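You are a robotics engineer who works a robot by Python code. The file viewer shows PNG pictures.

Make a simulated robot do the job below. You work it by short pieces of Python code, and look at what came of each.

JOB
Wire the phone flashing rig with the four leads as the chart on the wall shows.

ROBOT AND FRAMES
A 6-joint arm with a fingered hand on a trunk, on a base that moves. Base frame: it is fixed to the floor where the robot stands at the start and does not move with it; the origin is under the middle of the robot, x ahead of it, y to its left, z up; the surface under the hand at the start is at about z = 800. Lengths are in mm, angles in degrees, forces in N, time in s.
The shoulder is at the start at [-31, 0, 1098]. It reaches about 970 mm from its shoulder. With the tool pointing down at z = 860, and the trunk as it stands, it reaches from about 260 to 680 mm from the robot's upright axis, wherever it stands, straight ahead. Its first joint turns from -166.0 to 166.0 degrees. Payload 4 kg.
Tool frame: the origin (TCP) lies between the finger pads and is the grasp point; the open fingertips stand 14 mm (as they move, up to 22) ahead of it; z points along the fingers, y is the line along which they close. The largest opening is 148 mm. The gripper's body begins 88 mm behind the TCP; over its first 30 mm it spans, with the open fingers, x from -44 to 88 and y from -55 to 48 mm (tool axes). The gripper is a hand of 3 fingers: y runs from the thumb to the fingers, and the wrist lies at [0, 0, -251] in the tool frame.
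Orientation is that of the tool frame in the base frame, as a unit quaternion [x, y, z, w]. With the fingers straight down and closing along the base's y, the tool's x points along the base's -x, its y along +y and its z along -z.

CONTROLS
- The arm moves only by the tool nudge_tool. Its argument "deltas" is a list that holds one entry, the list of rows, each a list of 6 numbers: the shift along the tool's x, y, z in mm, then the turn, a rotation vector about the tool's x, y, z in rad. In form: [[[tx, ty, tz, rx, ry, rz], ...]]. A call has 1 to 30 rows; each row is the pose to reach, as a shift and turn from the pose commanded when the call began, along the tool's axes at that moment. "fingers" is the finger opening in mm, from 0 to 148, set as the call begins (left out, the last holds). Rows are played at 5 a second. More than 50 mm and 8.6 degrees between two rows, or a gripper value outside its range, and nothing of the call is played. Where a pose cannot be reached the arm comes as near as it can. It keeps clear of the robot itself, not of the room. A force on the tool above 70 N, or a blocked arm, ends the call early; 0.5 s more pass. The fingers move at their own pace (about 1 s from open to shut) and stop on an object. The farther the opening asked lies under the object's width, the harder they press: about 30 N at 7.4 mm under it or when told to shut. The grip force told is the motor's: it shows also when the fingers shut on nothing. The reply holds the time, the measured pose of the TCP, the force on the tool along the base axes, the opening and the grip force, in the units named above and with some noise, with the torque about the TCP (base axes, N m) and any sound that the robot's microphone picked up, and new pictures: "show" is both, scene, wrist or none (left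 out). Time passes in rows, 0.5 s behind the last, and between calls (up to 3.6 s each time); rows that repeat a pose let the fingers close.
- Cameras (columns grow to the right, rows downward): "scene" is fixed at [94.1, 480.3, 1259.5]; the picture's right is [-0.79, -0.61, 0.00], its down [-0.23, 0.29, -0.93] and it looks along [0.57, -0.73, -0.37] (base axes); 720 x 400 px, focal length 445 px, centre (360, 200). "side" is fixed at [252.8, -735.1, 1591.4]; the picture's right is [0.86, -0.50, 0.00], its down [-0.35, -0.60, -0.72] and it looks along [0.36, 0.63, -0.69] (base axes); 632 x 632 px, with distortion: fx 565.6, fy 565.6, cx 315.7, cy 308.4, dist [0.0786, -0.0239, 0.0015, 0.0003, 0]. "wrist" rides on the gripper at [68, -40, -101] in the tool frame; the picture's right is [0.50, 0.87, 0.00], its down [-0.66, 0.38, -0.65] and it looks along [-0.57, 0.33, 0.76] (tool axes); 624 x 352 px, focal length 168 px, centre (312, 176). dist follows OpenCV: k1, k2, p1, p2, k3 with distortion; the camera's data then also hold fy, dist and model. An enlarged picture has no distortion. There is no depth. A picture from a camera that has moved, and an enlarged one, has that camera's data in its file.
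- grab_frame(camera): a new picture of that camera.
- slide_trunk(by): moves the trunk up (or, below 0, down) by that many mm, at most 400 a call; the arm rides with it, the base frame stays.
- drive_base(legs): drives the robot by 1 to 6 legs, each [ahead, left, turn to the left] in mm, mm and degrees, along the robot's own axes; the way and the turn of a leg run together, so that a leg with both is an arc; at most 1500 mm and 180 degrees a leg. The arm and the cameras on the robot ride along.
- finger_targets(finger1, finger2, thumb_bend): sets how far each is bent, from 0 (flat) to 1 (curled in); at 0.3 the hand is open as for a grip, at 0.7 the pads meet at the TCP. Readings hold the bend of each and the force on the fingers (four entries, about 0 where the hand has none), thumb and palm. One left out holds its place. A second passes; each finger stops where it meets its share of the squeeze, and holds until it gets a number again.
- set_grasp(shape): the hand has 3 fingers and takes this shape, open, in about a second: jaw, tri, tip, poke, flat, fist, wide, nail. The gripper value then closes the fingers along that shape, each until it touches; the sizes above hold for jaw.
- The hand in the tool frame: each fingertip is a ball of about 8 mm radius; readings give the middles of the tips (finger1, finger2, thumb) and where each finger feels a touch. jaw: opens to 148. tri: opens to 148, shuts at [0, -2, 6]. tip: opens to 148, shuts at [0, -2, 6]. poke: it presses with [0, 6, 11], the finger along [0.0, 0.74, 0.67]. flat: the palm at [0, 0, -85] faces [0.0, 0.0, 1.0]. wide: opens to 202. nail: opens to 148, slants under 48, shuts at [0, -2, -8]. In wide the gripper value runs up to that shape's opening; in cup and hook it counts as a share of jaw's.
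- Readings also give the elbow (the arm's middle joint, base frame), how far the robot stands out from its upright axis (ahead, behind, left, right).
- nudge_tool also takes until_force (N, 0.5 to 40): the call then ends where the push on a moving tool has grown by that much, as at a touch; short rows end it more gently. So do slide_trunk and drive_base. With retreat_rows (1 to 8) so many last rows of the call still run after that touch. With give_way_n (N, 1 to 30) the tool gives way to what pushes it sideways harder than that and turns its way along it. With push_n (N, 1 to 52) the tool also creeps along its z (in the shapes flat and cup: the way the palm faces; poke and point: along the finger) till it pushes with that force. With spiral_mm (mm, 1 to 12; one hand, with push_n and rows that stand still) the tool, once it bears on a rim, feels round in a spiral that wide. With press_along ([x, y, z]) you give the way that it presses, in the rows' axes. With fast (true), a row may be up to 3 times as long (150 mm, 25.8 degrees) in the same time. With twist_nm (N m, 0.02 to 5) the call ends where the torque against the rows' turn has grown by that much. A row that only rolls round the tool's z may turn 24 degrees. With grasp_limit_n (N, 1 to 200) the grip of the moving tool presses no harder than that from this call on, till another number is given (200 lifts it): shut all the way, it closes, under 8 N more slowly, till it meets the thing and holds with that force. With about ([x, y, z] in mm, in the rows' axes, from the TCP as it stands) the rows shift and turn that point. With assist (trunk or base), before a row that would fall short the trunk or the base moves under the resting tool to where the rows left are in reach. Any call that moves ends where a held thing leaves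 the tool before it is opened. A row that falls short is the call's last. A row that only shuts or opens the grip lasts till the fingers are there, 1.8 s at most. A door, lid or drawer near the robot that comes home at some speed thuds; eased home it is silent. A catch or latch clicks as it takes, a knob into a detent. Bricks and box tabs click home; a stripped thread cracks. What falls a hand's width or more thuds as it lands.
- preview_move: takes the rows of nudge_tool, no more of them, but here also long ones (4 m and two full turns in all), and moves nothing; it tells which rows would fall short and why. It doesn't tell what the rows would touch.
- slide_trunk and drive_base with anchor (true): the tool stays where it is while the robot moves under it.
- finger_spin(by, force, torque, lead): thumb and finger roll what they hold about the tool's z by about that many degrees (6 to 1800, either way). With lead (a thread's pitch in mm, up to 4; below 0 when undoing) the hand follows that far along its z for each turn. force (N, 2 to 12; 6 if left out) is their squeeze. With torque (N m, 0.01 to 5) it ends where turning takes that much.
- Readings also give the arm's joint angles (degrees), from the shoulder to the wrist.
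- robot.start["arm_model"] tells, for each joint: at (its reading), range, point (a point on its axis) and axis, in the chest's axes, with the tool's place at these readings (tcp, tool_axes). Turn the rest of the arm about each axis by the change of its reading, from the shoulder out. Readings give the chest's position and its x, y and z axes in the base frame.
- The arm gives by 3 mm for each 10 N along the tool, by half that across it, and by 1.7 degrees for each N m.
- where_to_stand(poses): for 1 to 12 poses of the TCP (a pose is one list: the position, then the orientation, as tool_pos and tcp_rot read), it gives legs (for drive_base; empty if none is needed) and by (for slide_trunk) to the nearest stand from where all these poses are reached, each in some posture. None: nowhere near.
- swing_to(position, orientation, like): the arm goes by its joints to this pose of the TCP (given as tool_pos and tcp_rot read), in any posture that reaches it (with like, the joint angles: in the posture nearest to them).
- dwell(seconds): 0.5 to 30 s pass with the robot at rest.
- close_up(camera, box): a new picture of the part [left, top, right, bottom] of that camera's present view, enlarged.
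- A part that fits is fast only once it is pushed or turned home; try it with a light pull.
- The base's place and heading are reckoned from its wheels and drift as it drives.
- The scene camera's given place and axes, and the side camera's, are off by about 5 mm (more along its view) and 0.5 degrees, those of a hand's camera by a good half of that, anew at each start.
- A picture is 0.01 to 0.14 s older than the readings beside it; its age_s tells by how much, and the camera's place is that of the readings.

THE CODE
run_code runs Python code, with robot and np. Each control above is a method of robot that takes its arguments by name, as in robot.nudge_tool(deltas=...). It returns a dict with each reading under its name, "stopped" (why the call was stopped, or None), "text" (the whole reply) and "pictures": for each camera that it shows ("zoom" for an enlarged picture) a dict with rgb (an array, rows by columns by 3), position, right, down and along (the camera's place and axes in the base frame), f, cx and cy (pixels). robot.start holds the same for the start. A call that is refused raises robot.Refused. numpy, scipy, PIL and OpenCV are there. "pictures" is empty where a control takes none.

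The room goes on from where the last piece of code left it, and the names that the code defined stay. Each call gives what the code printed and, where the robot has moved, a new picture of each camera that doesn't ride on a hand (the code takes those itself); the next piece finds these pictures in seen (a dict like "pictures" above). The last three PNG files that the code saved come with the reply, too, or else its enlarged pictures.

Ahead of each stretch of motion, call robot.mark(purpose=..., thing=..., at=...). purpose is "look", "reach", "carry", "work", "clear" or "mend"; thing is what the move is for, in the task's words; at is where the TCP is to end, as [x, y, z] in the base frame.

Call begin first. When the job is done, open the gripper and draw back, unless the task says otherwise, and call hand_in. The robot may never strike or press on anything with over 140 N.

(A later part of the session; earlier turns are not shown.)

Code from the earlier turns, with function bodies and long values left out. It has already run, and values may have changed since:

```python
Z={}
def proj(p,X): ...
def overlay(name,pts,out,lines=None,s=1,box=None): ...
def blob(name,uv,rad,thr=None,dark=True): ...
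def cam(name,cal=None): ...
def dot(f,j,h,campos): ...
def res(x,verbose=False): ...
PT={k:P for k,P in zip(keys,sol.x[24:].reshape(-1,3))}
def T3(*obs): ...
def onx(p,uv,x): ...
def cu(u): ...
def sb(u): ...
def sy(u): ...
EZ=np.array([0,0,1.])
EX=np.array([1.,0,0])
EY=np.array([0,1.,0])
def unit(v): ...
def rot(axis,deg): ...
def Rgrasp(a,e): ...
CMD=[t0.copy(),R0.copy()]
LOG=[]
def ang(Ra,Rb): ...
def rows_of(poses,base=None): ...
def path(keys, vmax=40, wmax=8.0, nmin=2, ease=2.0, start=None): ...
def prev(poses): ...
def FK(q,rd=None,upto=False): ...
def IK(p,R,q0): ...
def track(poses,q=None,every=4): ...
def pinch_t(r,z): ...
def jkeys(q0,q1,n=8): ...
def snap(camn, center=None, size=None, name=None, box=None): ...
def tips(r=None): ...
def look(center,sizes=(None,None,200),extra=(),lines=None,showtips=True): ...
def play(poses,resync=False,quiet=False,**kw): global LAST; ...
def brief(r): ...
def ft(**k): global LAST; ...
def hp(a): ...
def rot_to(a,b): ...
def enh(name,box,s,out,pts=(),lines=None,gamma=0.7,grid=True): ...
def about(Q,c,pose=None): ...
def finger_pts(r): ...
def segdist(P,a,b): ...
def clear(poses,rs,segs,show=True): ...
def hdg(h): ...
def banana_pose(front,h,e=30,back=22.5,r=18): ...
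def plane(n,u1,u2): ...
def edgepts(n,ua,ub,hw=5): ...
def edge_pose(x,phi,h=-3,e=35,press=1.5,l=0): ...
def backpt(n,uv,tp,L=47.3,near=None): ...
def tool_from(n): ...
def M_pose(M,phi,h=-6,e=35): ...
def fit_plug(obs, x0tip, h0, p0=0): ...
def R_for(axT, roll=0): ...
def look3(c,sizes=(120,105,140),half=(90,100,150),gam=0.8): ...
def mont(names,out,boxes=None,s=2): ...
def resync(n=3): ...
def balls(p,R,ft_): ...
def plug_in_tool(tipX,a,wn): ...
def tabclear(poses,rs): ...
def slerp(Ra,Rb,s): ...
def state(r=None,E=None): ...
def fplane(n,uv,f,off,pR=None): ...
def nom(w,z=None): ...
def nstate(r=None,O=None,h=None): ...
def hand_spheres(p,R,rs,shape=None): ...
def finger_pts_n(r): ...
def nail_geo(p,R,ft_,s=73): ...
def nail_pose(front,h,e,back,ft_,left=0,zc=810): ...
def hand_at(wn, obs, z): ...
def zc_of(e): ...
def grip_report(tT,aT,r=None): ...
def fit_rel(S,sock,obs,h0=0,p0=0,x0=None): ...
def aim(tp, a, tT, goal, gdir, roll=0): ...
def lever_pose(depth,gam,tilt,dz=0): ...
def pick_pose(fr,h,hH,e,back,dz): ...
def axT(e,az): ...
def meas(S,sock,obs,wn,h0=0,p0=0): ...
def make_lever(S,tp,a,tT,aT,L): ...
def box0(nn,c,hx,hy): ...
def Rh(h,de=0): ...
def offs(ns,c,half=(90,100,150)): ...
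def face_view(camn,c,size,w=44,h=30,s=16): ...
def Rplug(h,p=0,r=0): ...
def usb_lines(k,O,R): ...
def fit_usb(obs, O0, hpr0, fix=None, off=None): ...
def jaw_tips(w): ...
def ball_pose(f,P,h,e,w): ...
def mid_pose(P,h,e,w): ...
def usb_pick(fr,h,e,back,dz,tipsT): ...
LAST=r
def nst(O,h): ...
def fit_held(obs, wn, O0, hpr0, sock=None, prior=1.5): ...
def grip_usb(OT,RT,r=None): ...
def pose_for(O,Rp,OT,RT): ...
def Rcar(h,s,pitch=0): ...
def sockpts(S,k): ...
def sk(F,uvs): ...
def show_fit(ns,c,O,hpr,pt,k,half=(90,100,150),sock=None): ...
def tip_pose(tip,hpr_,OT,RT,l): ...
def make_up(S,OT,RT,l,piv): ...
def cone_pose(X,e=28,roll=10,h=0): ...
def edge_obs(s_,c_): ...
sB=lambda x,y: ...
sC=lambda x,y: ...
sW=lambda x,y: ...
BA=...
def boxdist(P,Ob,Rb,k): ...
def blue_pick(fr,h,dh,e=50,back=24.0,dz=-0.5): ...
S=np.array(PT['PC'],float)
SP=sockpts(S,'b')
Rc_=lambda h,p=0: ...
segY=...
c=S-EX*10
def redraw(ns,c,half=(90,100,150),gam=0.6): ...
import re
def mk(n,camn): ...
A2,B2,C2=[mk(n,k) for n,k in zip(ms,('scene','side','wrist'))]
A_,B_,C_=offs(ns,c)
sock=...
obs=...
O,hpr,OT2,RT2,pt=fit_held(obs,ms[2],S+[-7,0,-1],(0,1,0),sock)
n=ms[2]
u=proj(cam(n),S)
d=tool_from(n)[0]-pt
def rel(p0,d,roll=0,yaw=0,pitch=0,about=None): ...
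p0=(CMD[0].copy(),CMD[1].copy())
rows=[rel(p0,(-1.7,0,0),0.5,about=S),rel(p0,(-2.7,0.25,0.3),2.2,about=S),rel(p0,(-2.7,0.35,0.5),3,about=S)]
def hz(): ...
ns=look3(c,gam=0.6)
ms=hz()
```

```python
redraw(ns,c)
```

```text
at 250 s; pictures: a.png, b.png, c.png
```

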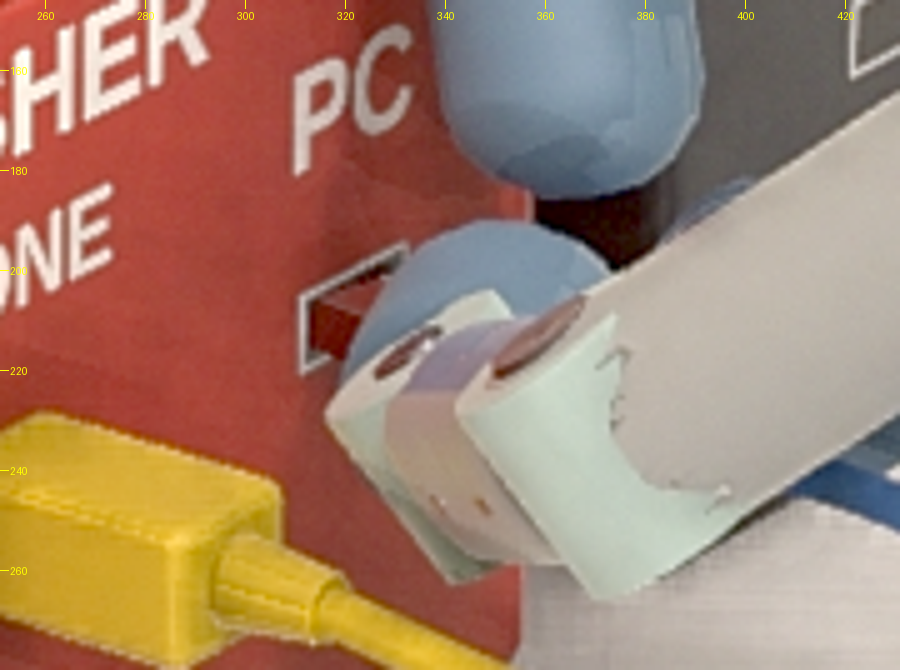

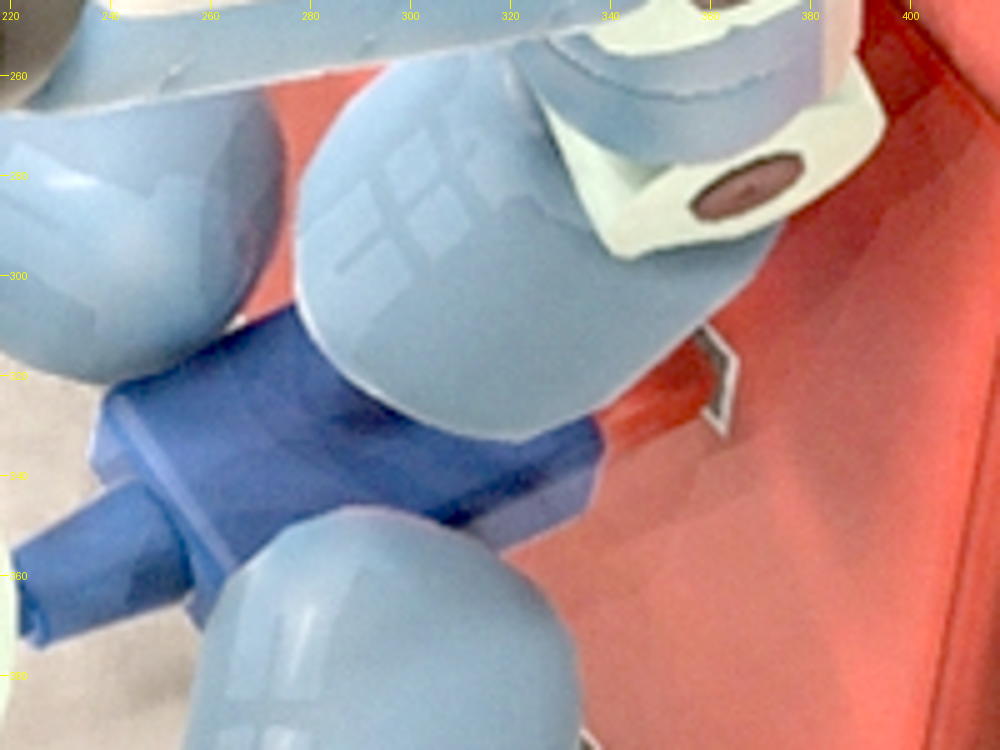

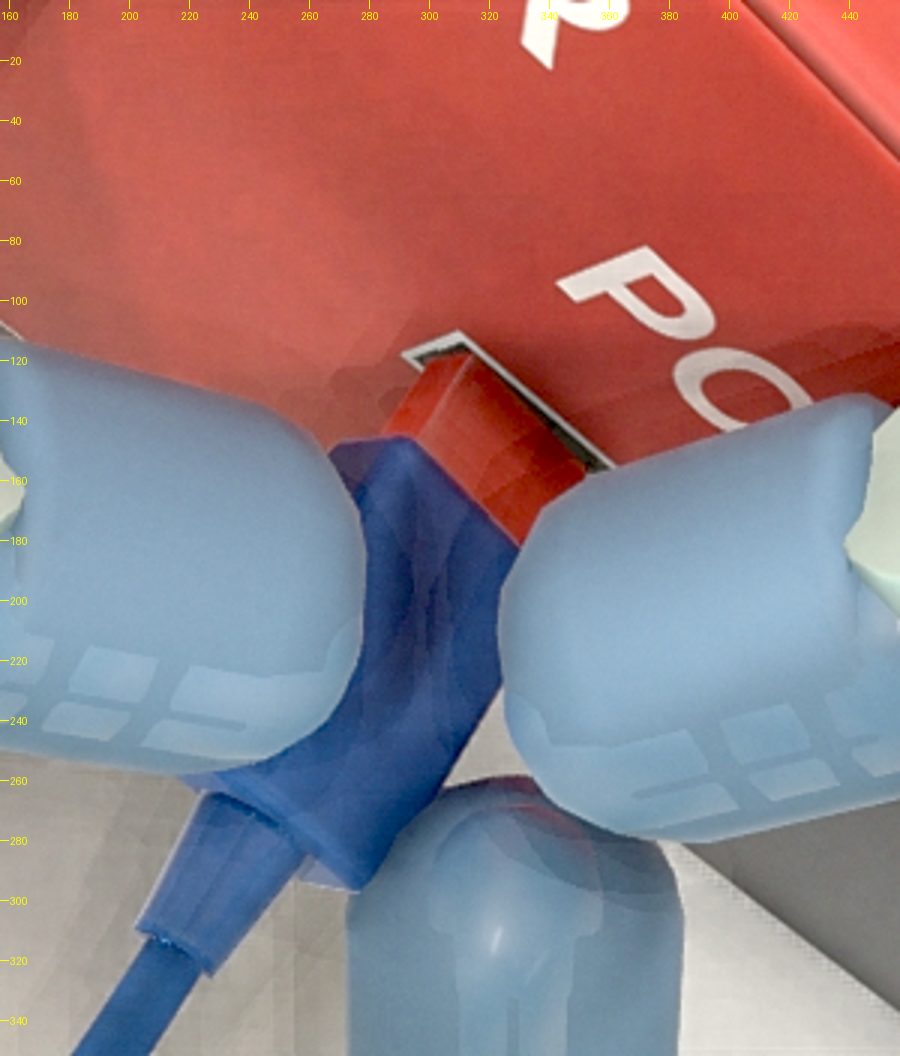

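```python
A2,B2,C2=[mk(n,k) for n,k in zip(ms,('scene','side','wrist'))]
A_,B_,C_=offs(ns,c)
sock=sk(A2,[(255,408),(657,203),None,(255,703)])+sk(B2,[None,(785,702),(750,907),None])+sk(B_,[None,(738,358),(724,436),None])+sk(C_,[(460,329),(617,468),None,(400,353)])
obs=[A2(335,420)+((7.3,6,2.25),),B2(700,765)+((7.3,-6,2.25),),B2(438,930)+((-0.3,-7.5,3.65),),
B_(585,512)+((-0.3,-7.5,-3.65),),B_(105,392)+((-22.9,7.5,3.65),),B_(90,465)+((-22.9,7.5,-3.65),),B_(22,600)+((-32.2,0,0),),
C_(473,351)+((7.3,6,2.25),),C_(429,362)+((7.3,6,-2.25),),C_(586,477)+((7.3,-6,2.25),),C_(408,437)+((-0.3,7.5,3.65),),C_(335,445)+((-0.3,7.5,-3.65),),C_(361,890)+((-22.9,-7.5,3.65),),C_(305,882)+((-22.9,-7.5,-3.65),),C_(173,950)+((-32.2,0,0),)]
O,hpr,OT2,RT2,pt=fit_held(obs,ns[2],S+[-7,0,-1],(0,1,8),sock)
print('tip',O+Rplug(*hpr)[:,0]*8.9-S);grip_usb(OT2,RT2)
show_fit(ns,c,O,hpr,pt,'b')
```

```text
O [ 650.89 -309.39  842.15] h,p,r [-3.51  3.24  7.53] hand [ 640.03 -310.83  852.1 ] vs CMD [-0.11 -0.15  0.34] 
res [-0.1 -0.2  0.2 -0.3 -0.1  0.3  0.7 -0.1 -0.6  0.2 -0.2 -1.3 -0.5  1.  -0.8  1.5 -0.6  0.2  0.1  1.5 -0.9 -0.1  0.2 -0.9  2.4  0.2  0.1 -1.2 -0.5 -1.  -1.2 -0.5  3.   1.  -1.8 -0.5 -0.  -0.1  0.2]
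in tool O [-1.34 -1.29 14.68] axis [0.6  0.23 0.77] off z 39.8
tip [ 0.87 -0.4  -0.1 ]
0 ball [-9.  -3.9 27.4] joint [-1.7 -6.6 45. ] c1 [-8.7 -7.5 14.7] c2 [-7.7  2.4 15.8] touch None
1 ball [-21.6 -16.6   9.4] joint [-33.2 -31.    4.2] c1 [-14.1  -6.5   5.2] c2 [ -9.  -12.7  11.2] touch [-15.3  -8.1   3.4]
2 ball [-20.3  16.7  10.3] joint [-29.   33.8   8.7] c1 [-8.8 10.2 10.9] c2 [-14.7   6.6   3.8] touch [-15.5   7.7   4.3]
at 250 s; pictures: a.png, b.png, c.png
```

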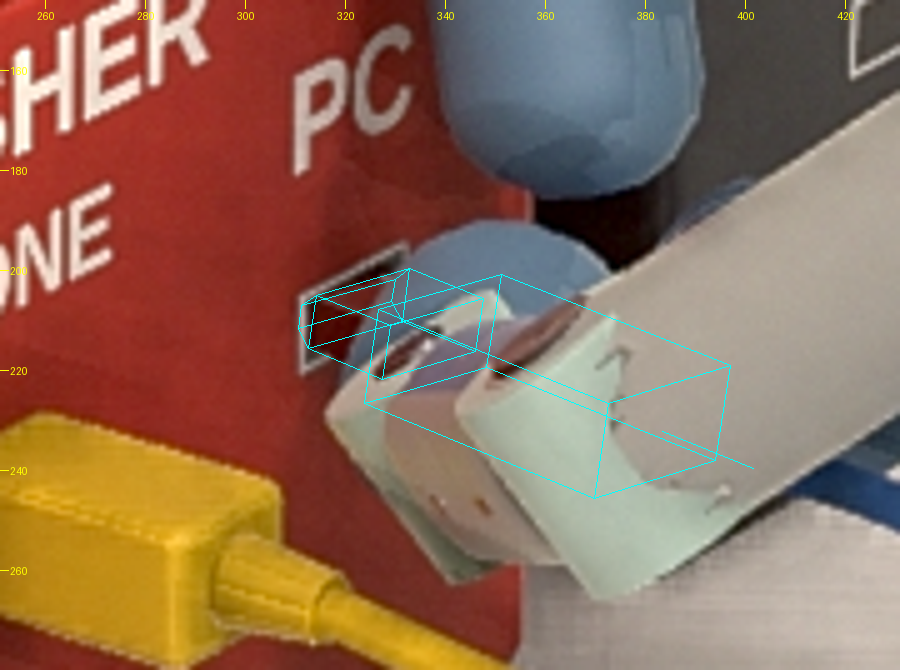

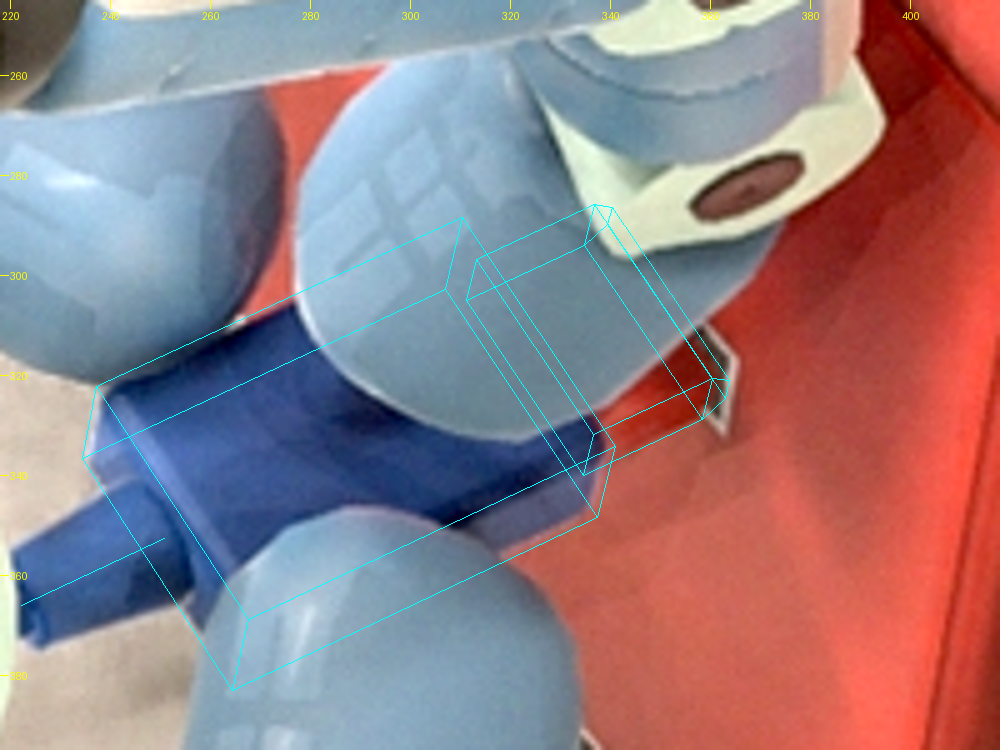

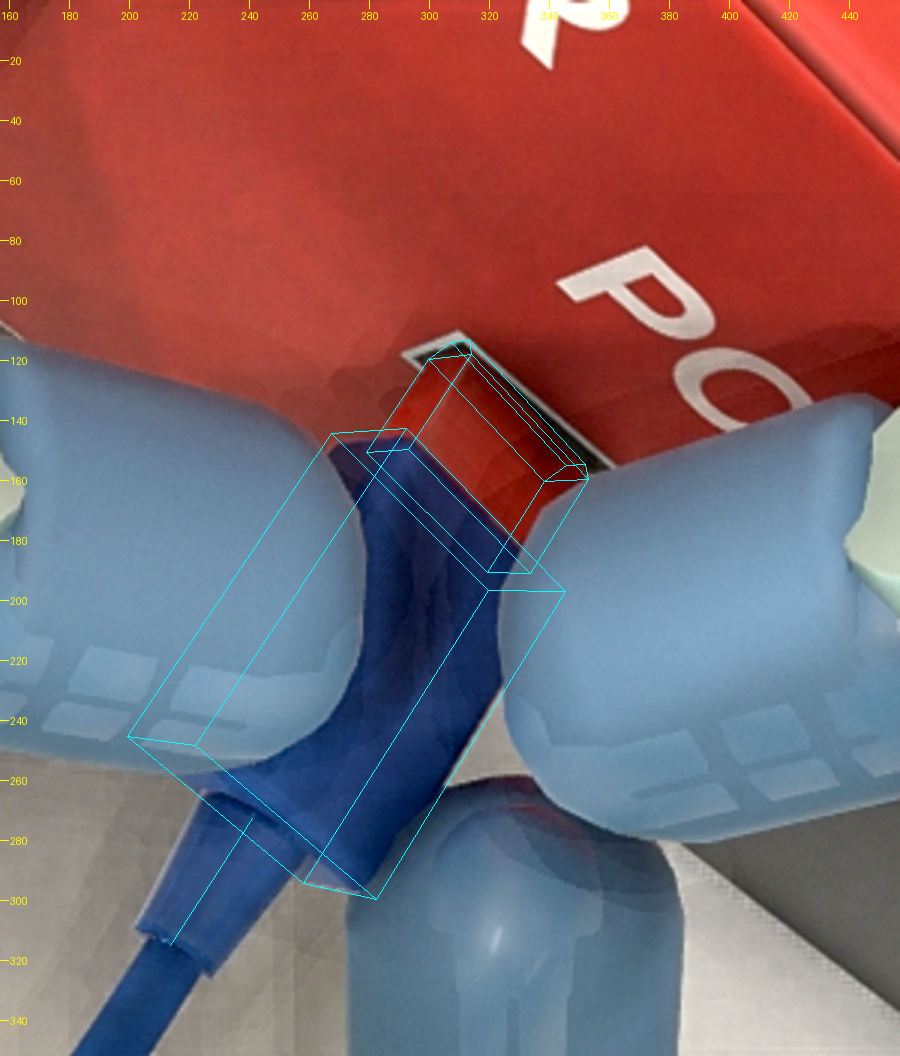

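```python
OT,RT=OT2,RT2;CMD[0]=pt.copy()
tip=O+Rplug(*hpr)[:,0]*8.9
p0=(CMD[0].copy(),CMD[1].copy())
rows=[rel(p0,(0,0.15,0),-3,1.5,about=tip),rel(p0,(0,0.3,0),-6,3,about=tip)]
rs=[np.hypot(*np.array(t)[:2]) for t in LAST['fingertips']]
clear(rows,rs,segY)
r=play(rows)
ms=hz()
```

```text
[ 640.04 -310.7   852.13] [ 4.52  4.97  5.87  2.28 29.91]
[ 640.05 -310.57  852.14] [ 4.64  4.67  5.38  2.17 31.3 ]
t 250.8 stopped None pos [ 640.2 -307.4  850. ] err [ 0.15  3.17 -2.14] angerr 0.40 F [-0.5, -0.5, -0.5] T [-0.01, -0.02, 0.02] w 11.9 ff 2.9 [0.0, 5.0, 0.0, 0.1, 5.3, 0.0] bend [0.74, 0.71, 0.59] tips [[9.1, 6.6, -9.0], [-12.9, 10.4, -7.6], [0.0, -16.0, -6.7]] q [10.3, 38.7, 0.0, 117.6, -16.0, -39.3, 77.4]
  extra {'touch': [None, [-11.5, 4.3, -0.2], [-5.0, -10.8, 0.3]]}
at 251 s; pictures: scene, side, a.png, b.png, c.png
```

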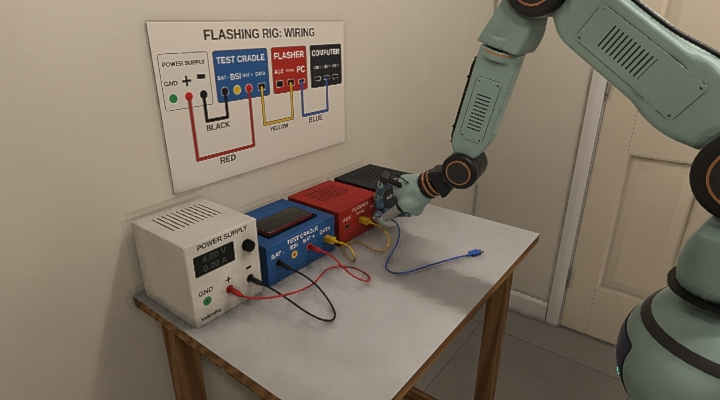

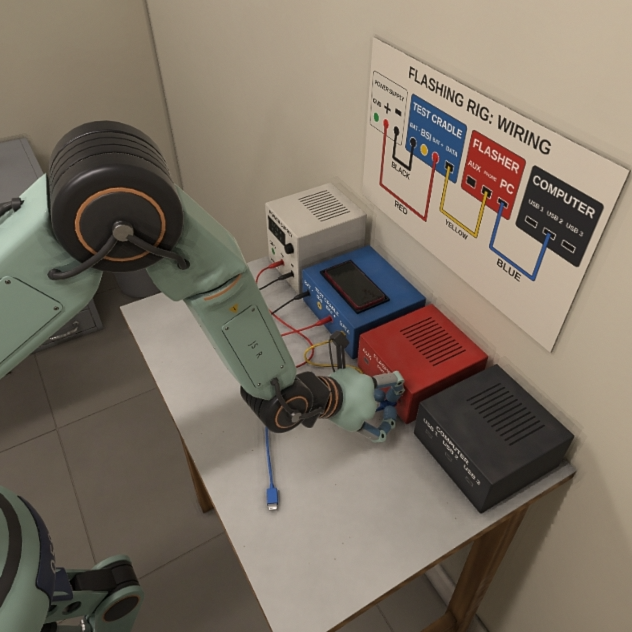

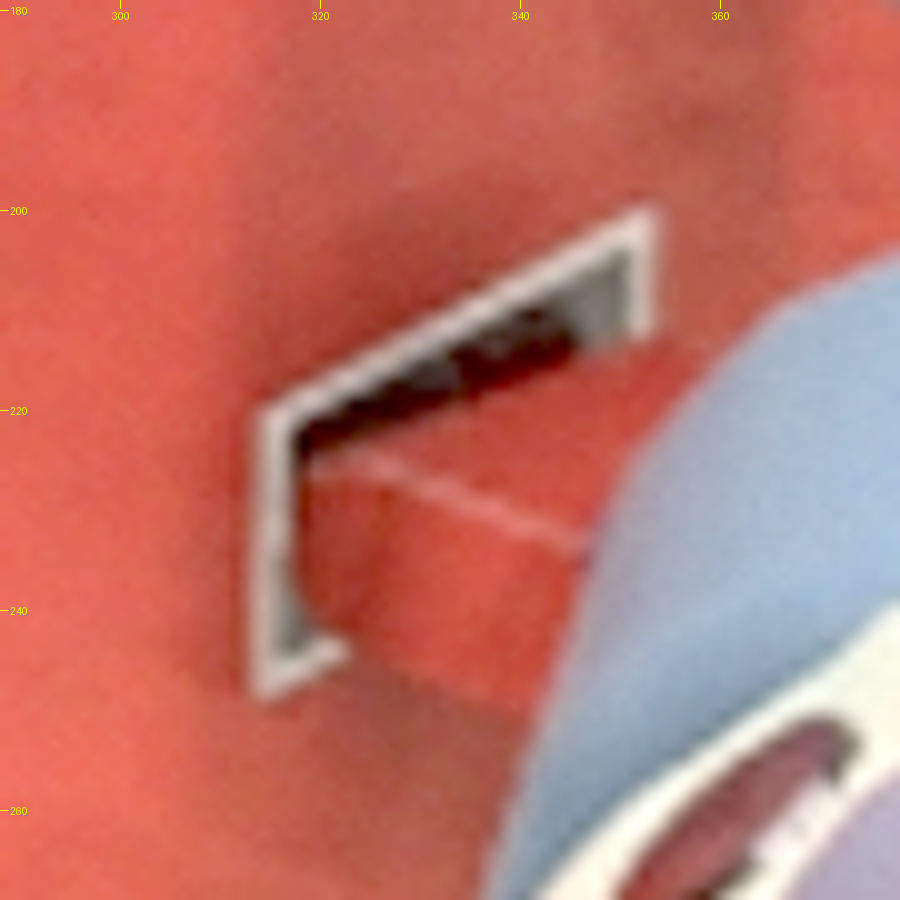

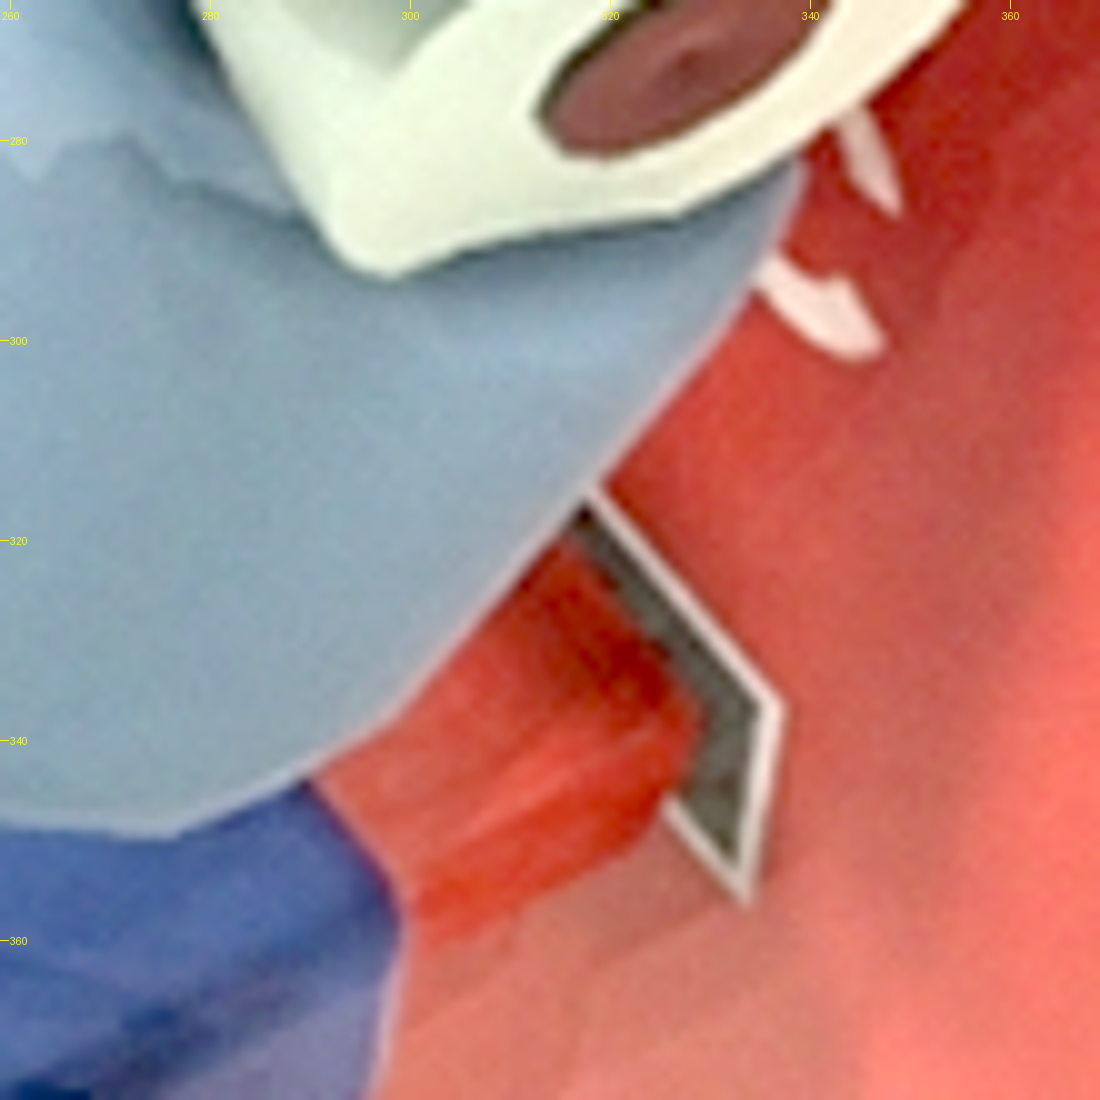

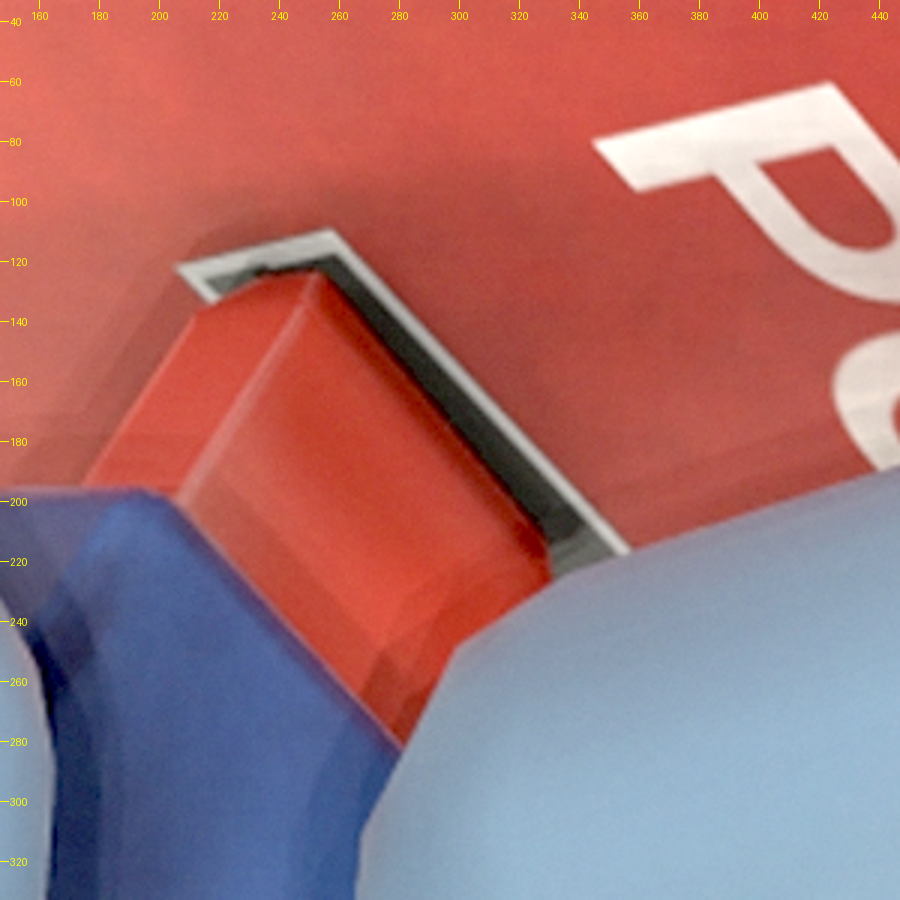

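```python
ns=look3(c,gam=0.6)
```

```text
['scene375', 'side376', 'wrist377'] [ 640.34 -309.68  850.19]
at 251 s; pictures: a.png, b.png, c.png
```

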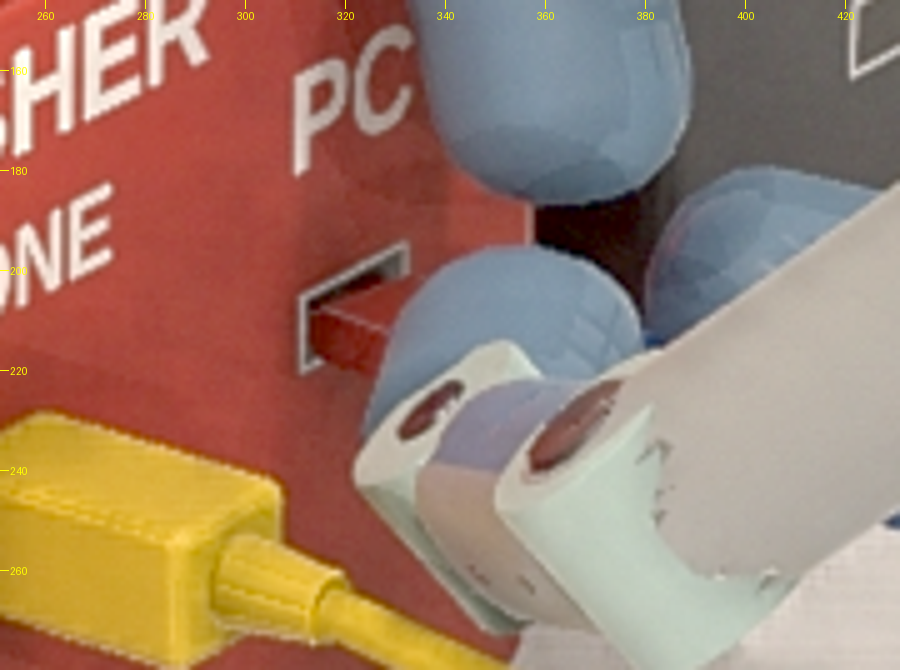

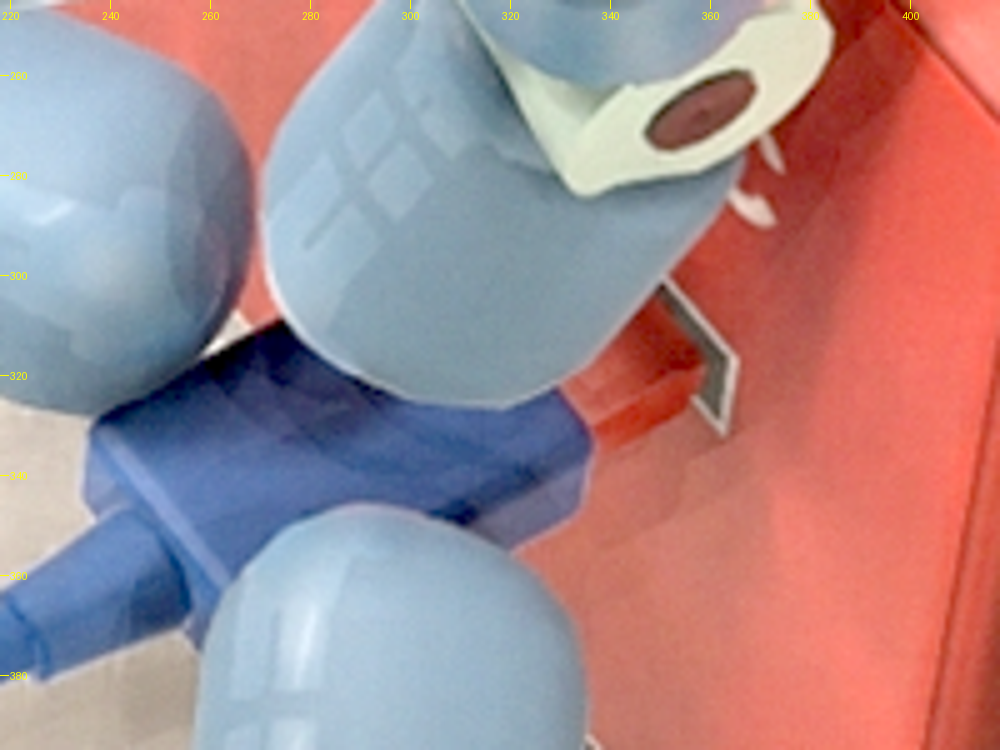

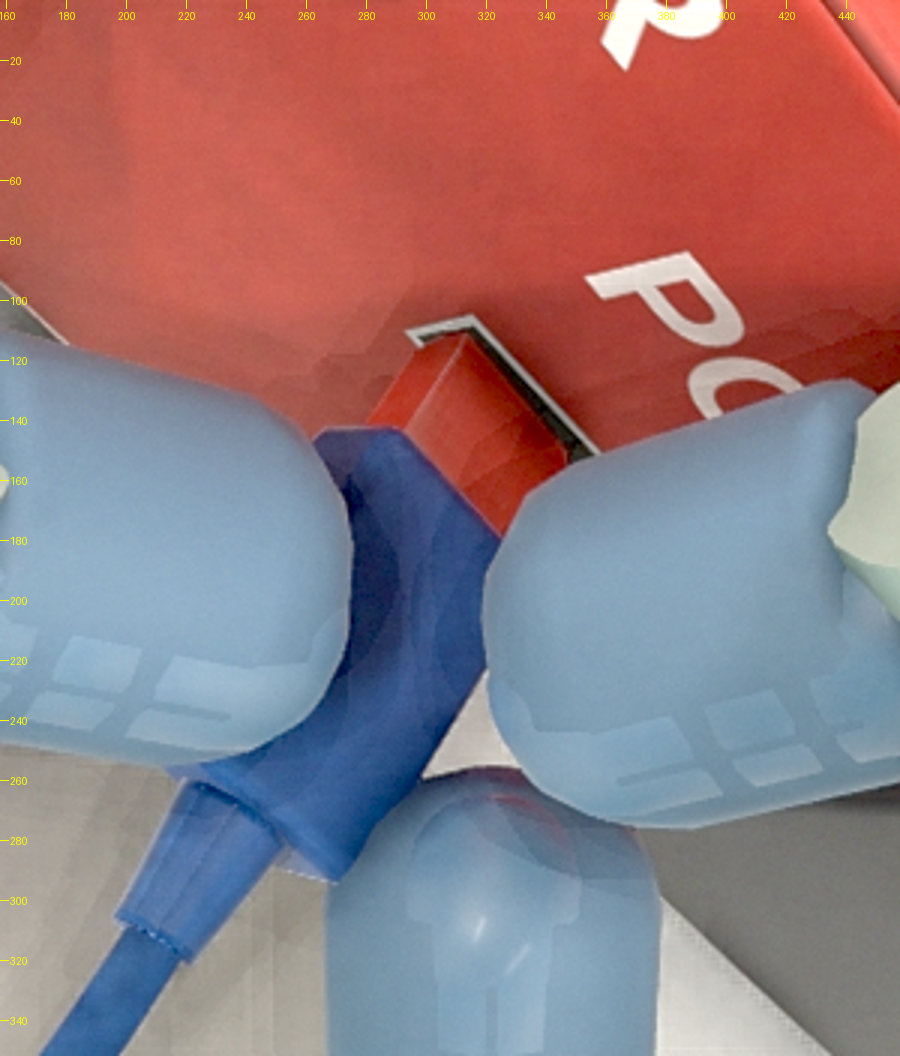

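```python
A2,B2,C2=[mk(n,k) for n,k in zip(ms,('scene','side','wrist'))]
A_,B_,C_=offs(ns,c)
sock=sk(A2,[(255,408),(657,203),None,(255,703)])+sk(B2,[None,(785,702),(750,907),None])+sk(B_,[None,(738,358),(724,436),None])+sk(C_,[(474,314),None,None,(405,330)])+[C_(603,457)+(SP[0]*0.1+SP[1]*0.9,)][:0]
obs=[A2(358,458)+((7.3,6,2.25),),A2(662,338)+((7.3,-6,2.25),),A2(345,655)+((7.3,6,-2.25),),B2(655,735)+((7.3,-6,2.25),),B2(635,848)+((7.3,-6,-2.25),),B2(402,922)+((-0.3,-7.5,3.65),),
B_(582,511)+((-0.3,-7.5,-3.65),),B_(92,428)+((-22.9,7.5,3.65),),B_(84,500)+((-22.9,7.5,-3.65),),B_(23,635)+((-32.2,0,0),),
C_(463,338)+((7.3,6,2.25),),C_(418,349)+((7.3,6,-2.25),),C_(568,468)+((7.3,-6,2.25),),C_(395,428)+((-0.3,7.5,3.65),),C_(323,429)+((-0.3,7.5,-3.65),),C_(338,882)+((-22.9,-7.5,3.65),),C_(280,869)+((-22.9,-7.5,-3.65),),C_(152,940)+((-32.2,0,0),)]
O,hpr,OT2,RT2,pt=fit_held(obs,ns[2],S+[-7,0,-1],(0,1,8),sock)
print('tip',O+Rplug(*hpr)[:,0]*8.9-S);grip_usb(OT2,RT2)
show_fit(ns,c,O,hpr,pt,'b')
```

```text
O [ 650.08 -308.96  841.83] h,p,r [-0.07  4.63  4.96] hand [ 639.87 -310.35  850.85] vs CMD [-0.18  0.22 -1.29] 
res [-0.7  0.5  0.5 -0.5 -2.  -0.4  0.2  0.1  0.2 -0.   0.3  0.2 -0.1  0.  -0.7 -0.4 -0.8 -1.1 -0.4  1.7 -0.7  2.1 -0.8 -0.1  0.6  1.4 -0.2  0.  -0.3 -0.5  2.7  0.6  0.1 -0.9 -0.8 -0.6  0.3 -0.9 -0.8
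 -0.5 -0.1  0.1 -0.6]
in tool O [-0.75 -1.56 13.59] axis [0.61 0.24 0.76] off z 40.9
tip [ 0.06  0.57 -0.2 ]
0 ball [-8.  -2.7 26.7] joint [-0.4 -4.4 44.3] c1 [-7.9 -7.1 14.2] c2 [-6.9  2.8 14.7] touch None
1 ball [-22.3 -17.1   9. ] joint [-34.  -31.7   4.9] c1 [-14.8  -7.3   4. ] c2 [ -9.7 -13.2  10.3] touch [-15.6  -9.2   3.6]
2 ball [-19.6  16.8   8.6] joint [-28.2  33.8   6.1] c1 [-8.  10.4  9.4] c2 [-14.1   6.3   2.6] touch [-14.8   7.2   2.7]
at 251 s; pictures: a.png, b.png, c.png
```

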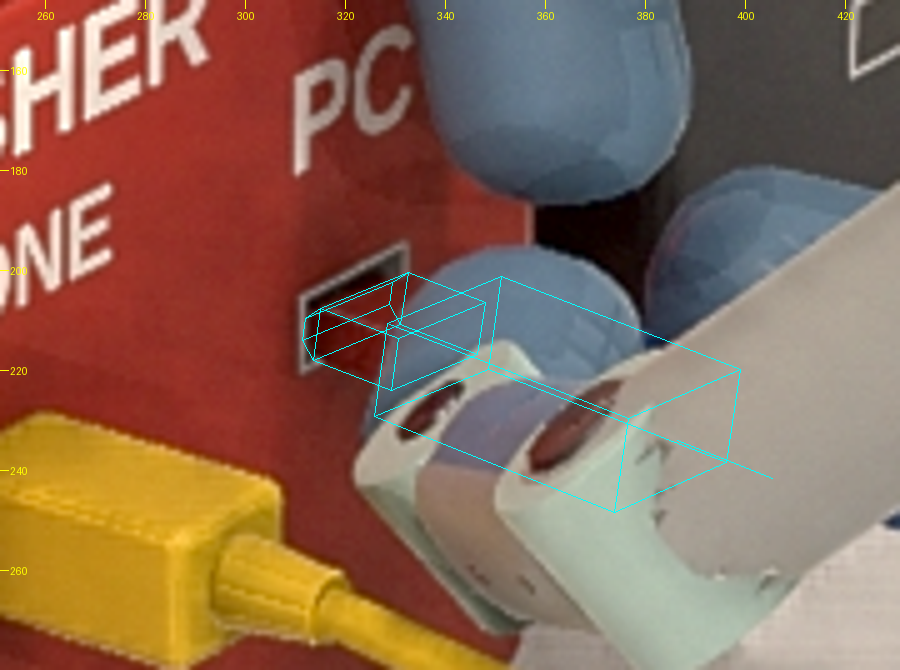

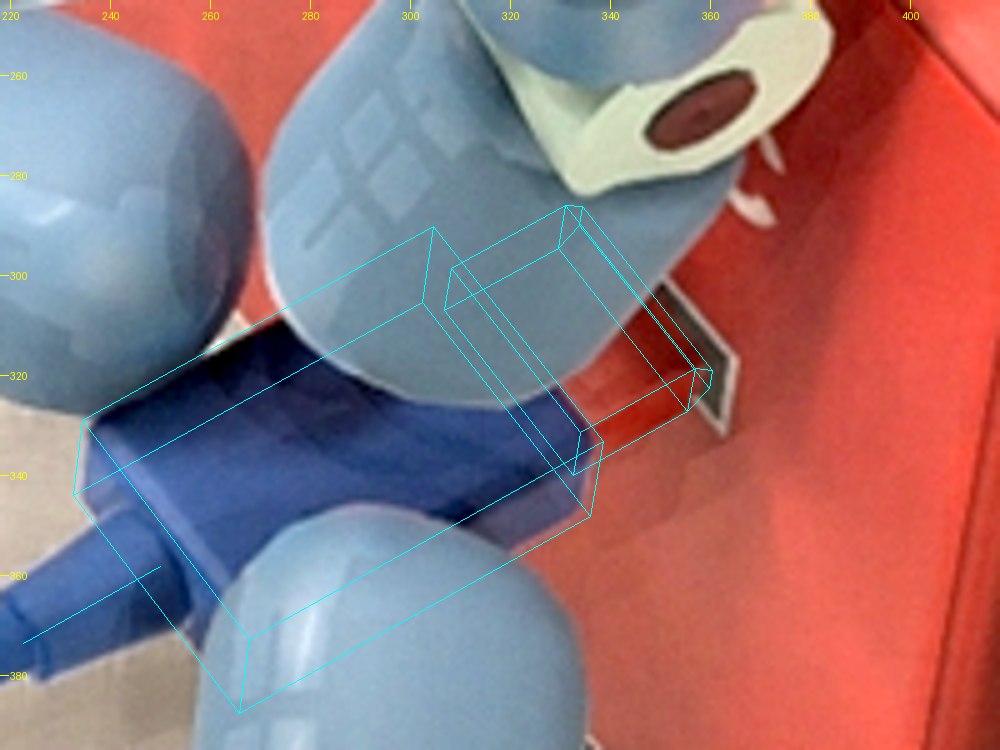

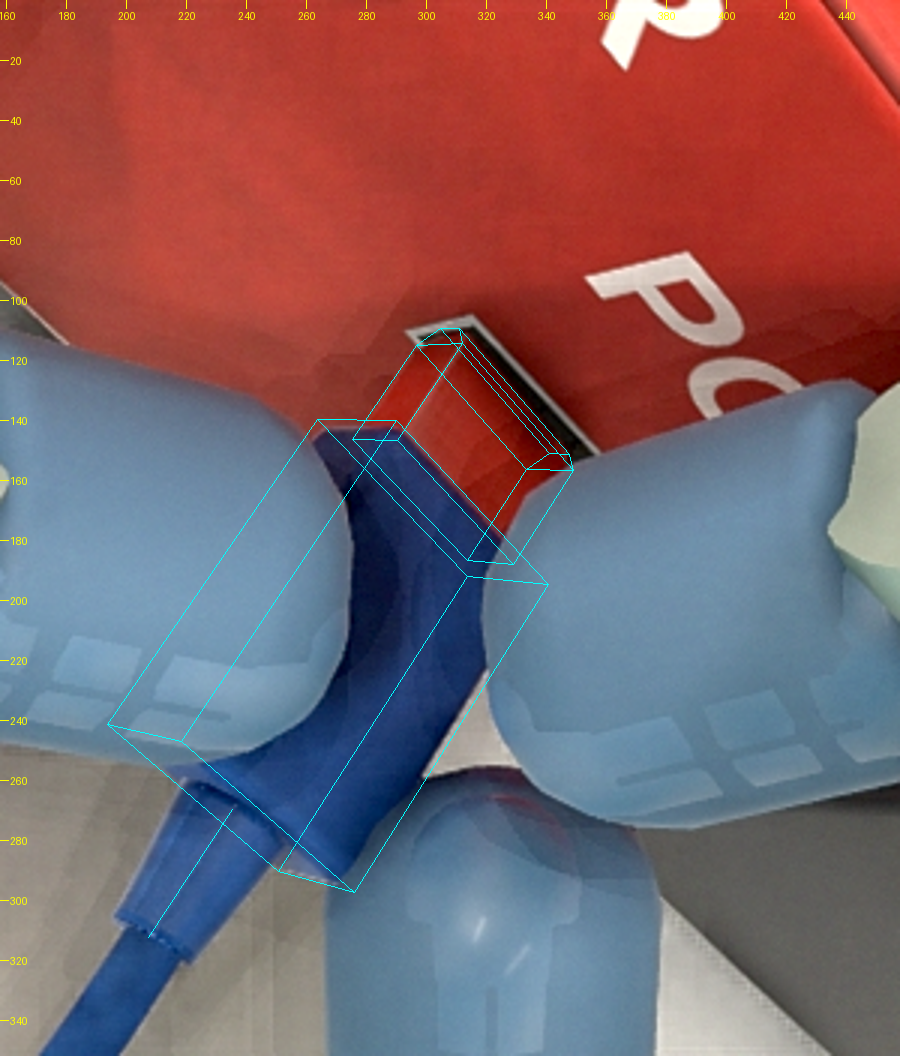

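```python
OT,RT=OT2,RT2;CMD[0]=pt.copy()
tip=O+Rplug(*hpr)[:,0]*8.9
p0=(CMD[0].copy(),CMD[1].copy())
rows=[rel(p0,(0,-0.55,0.2),-2.5,0,about=tip),rel(p0,(0.7,-0.55,0.25),-3.3,0,about=tip),rel(p0,(1.6,-0.55,0.3),-3.3,0,about=tip),rel(p0,(2.7,-0.55,0.35),-3.3,0,about=tip),rel(p0,(3.8,-0.55,0.4),-3.3,0,about=tip)]
robot.mark(purpose='work',thing='blue plug into flasher PC',at=list(rows[-1][0]))
r=play(rows,until_force=3)
ns=look3(c,gam=0.6);ms=hz()
```

```text
t 252.3 stopped None pos [ 643.3 -308.3  852.3] err [-0.37  2.12  0.99] angerr 0.35 F [-2.2, -0.3, 0.7] T [0.02, 0.0, -0.02] w 11.8 ff 3.4 [0.2, 5.7, 0.0, 0.0, 5.5, 0.0] bend [0.74, 0.72, 0.6] tips [[8.0, 4.4, -9.7], [-11.1, 9.1, -7.3], [0.0, -16.0, -6.7]] q [9.1, 38.6, 0.0, 117.3, -11.1, -38.4, 71.4]
  extra {'touch': [None, [-8.8, 4.2, -1.1], [-4.9, -11.3, 0.5]]}
['scene378', 'side379', 'wrist380'] [ 642.85 -309.2   851.76]
at 252 s; pictures: scene, side, a.png, b.png, c.png
```

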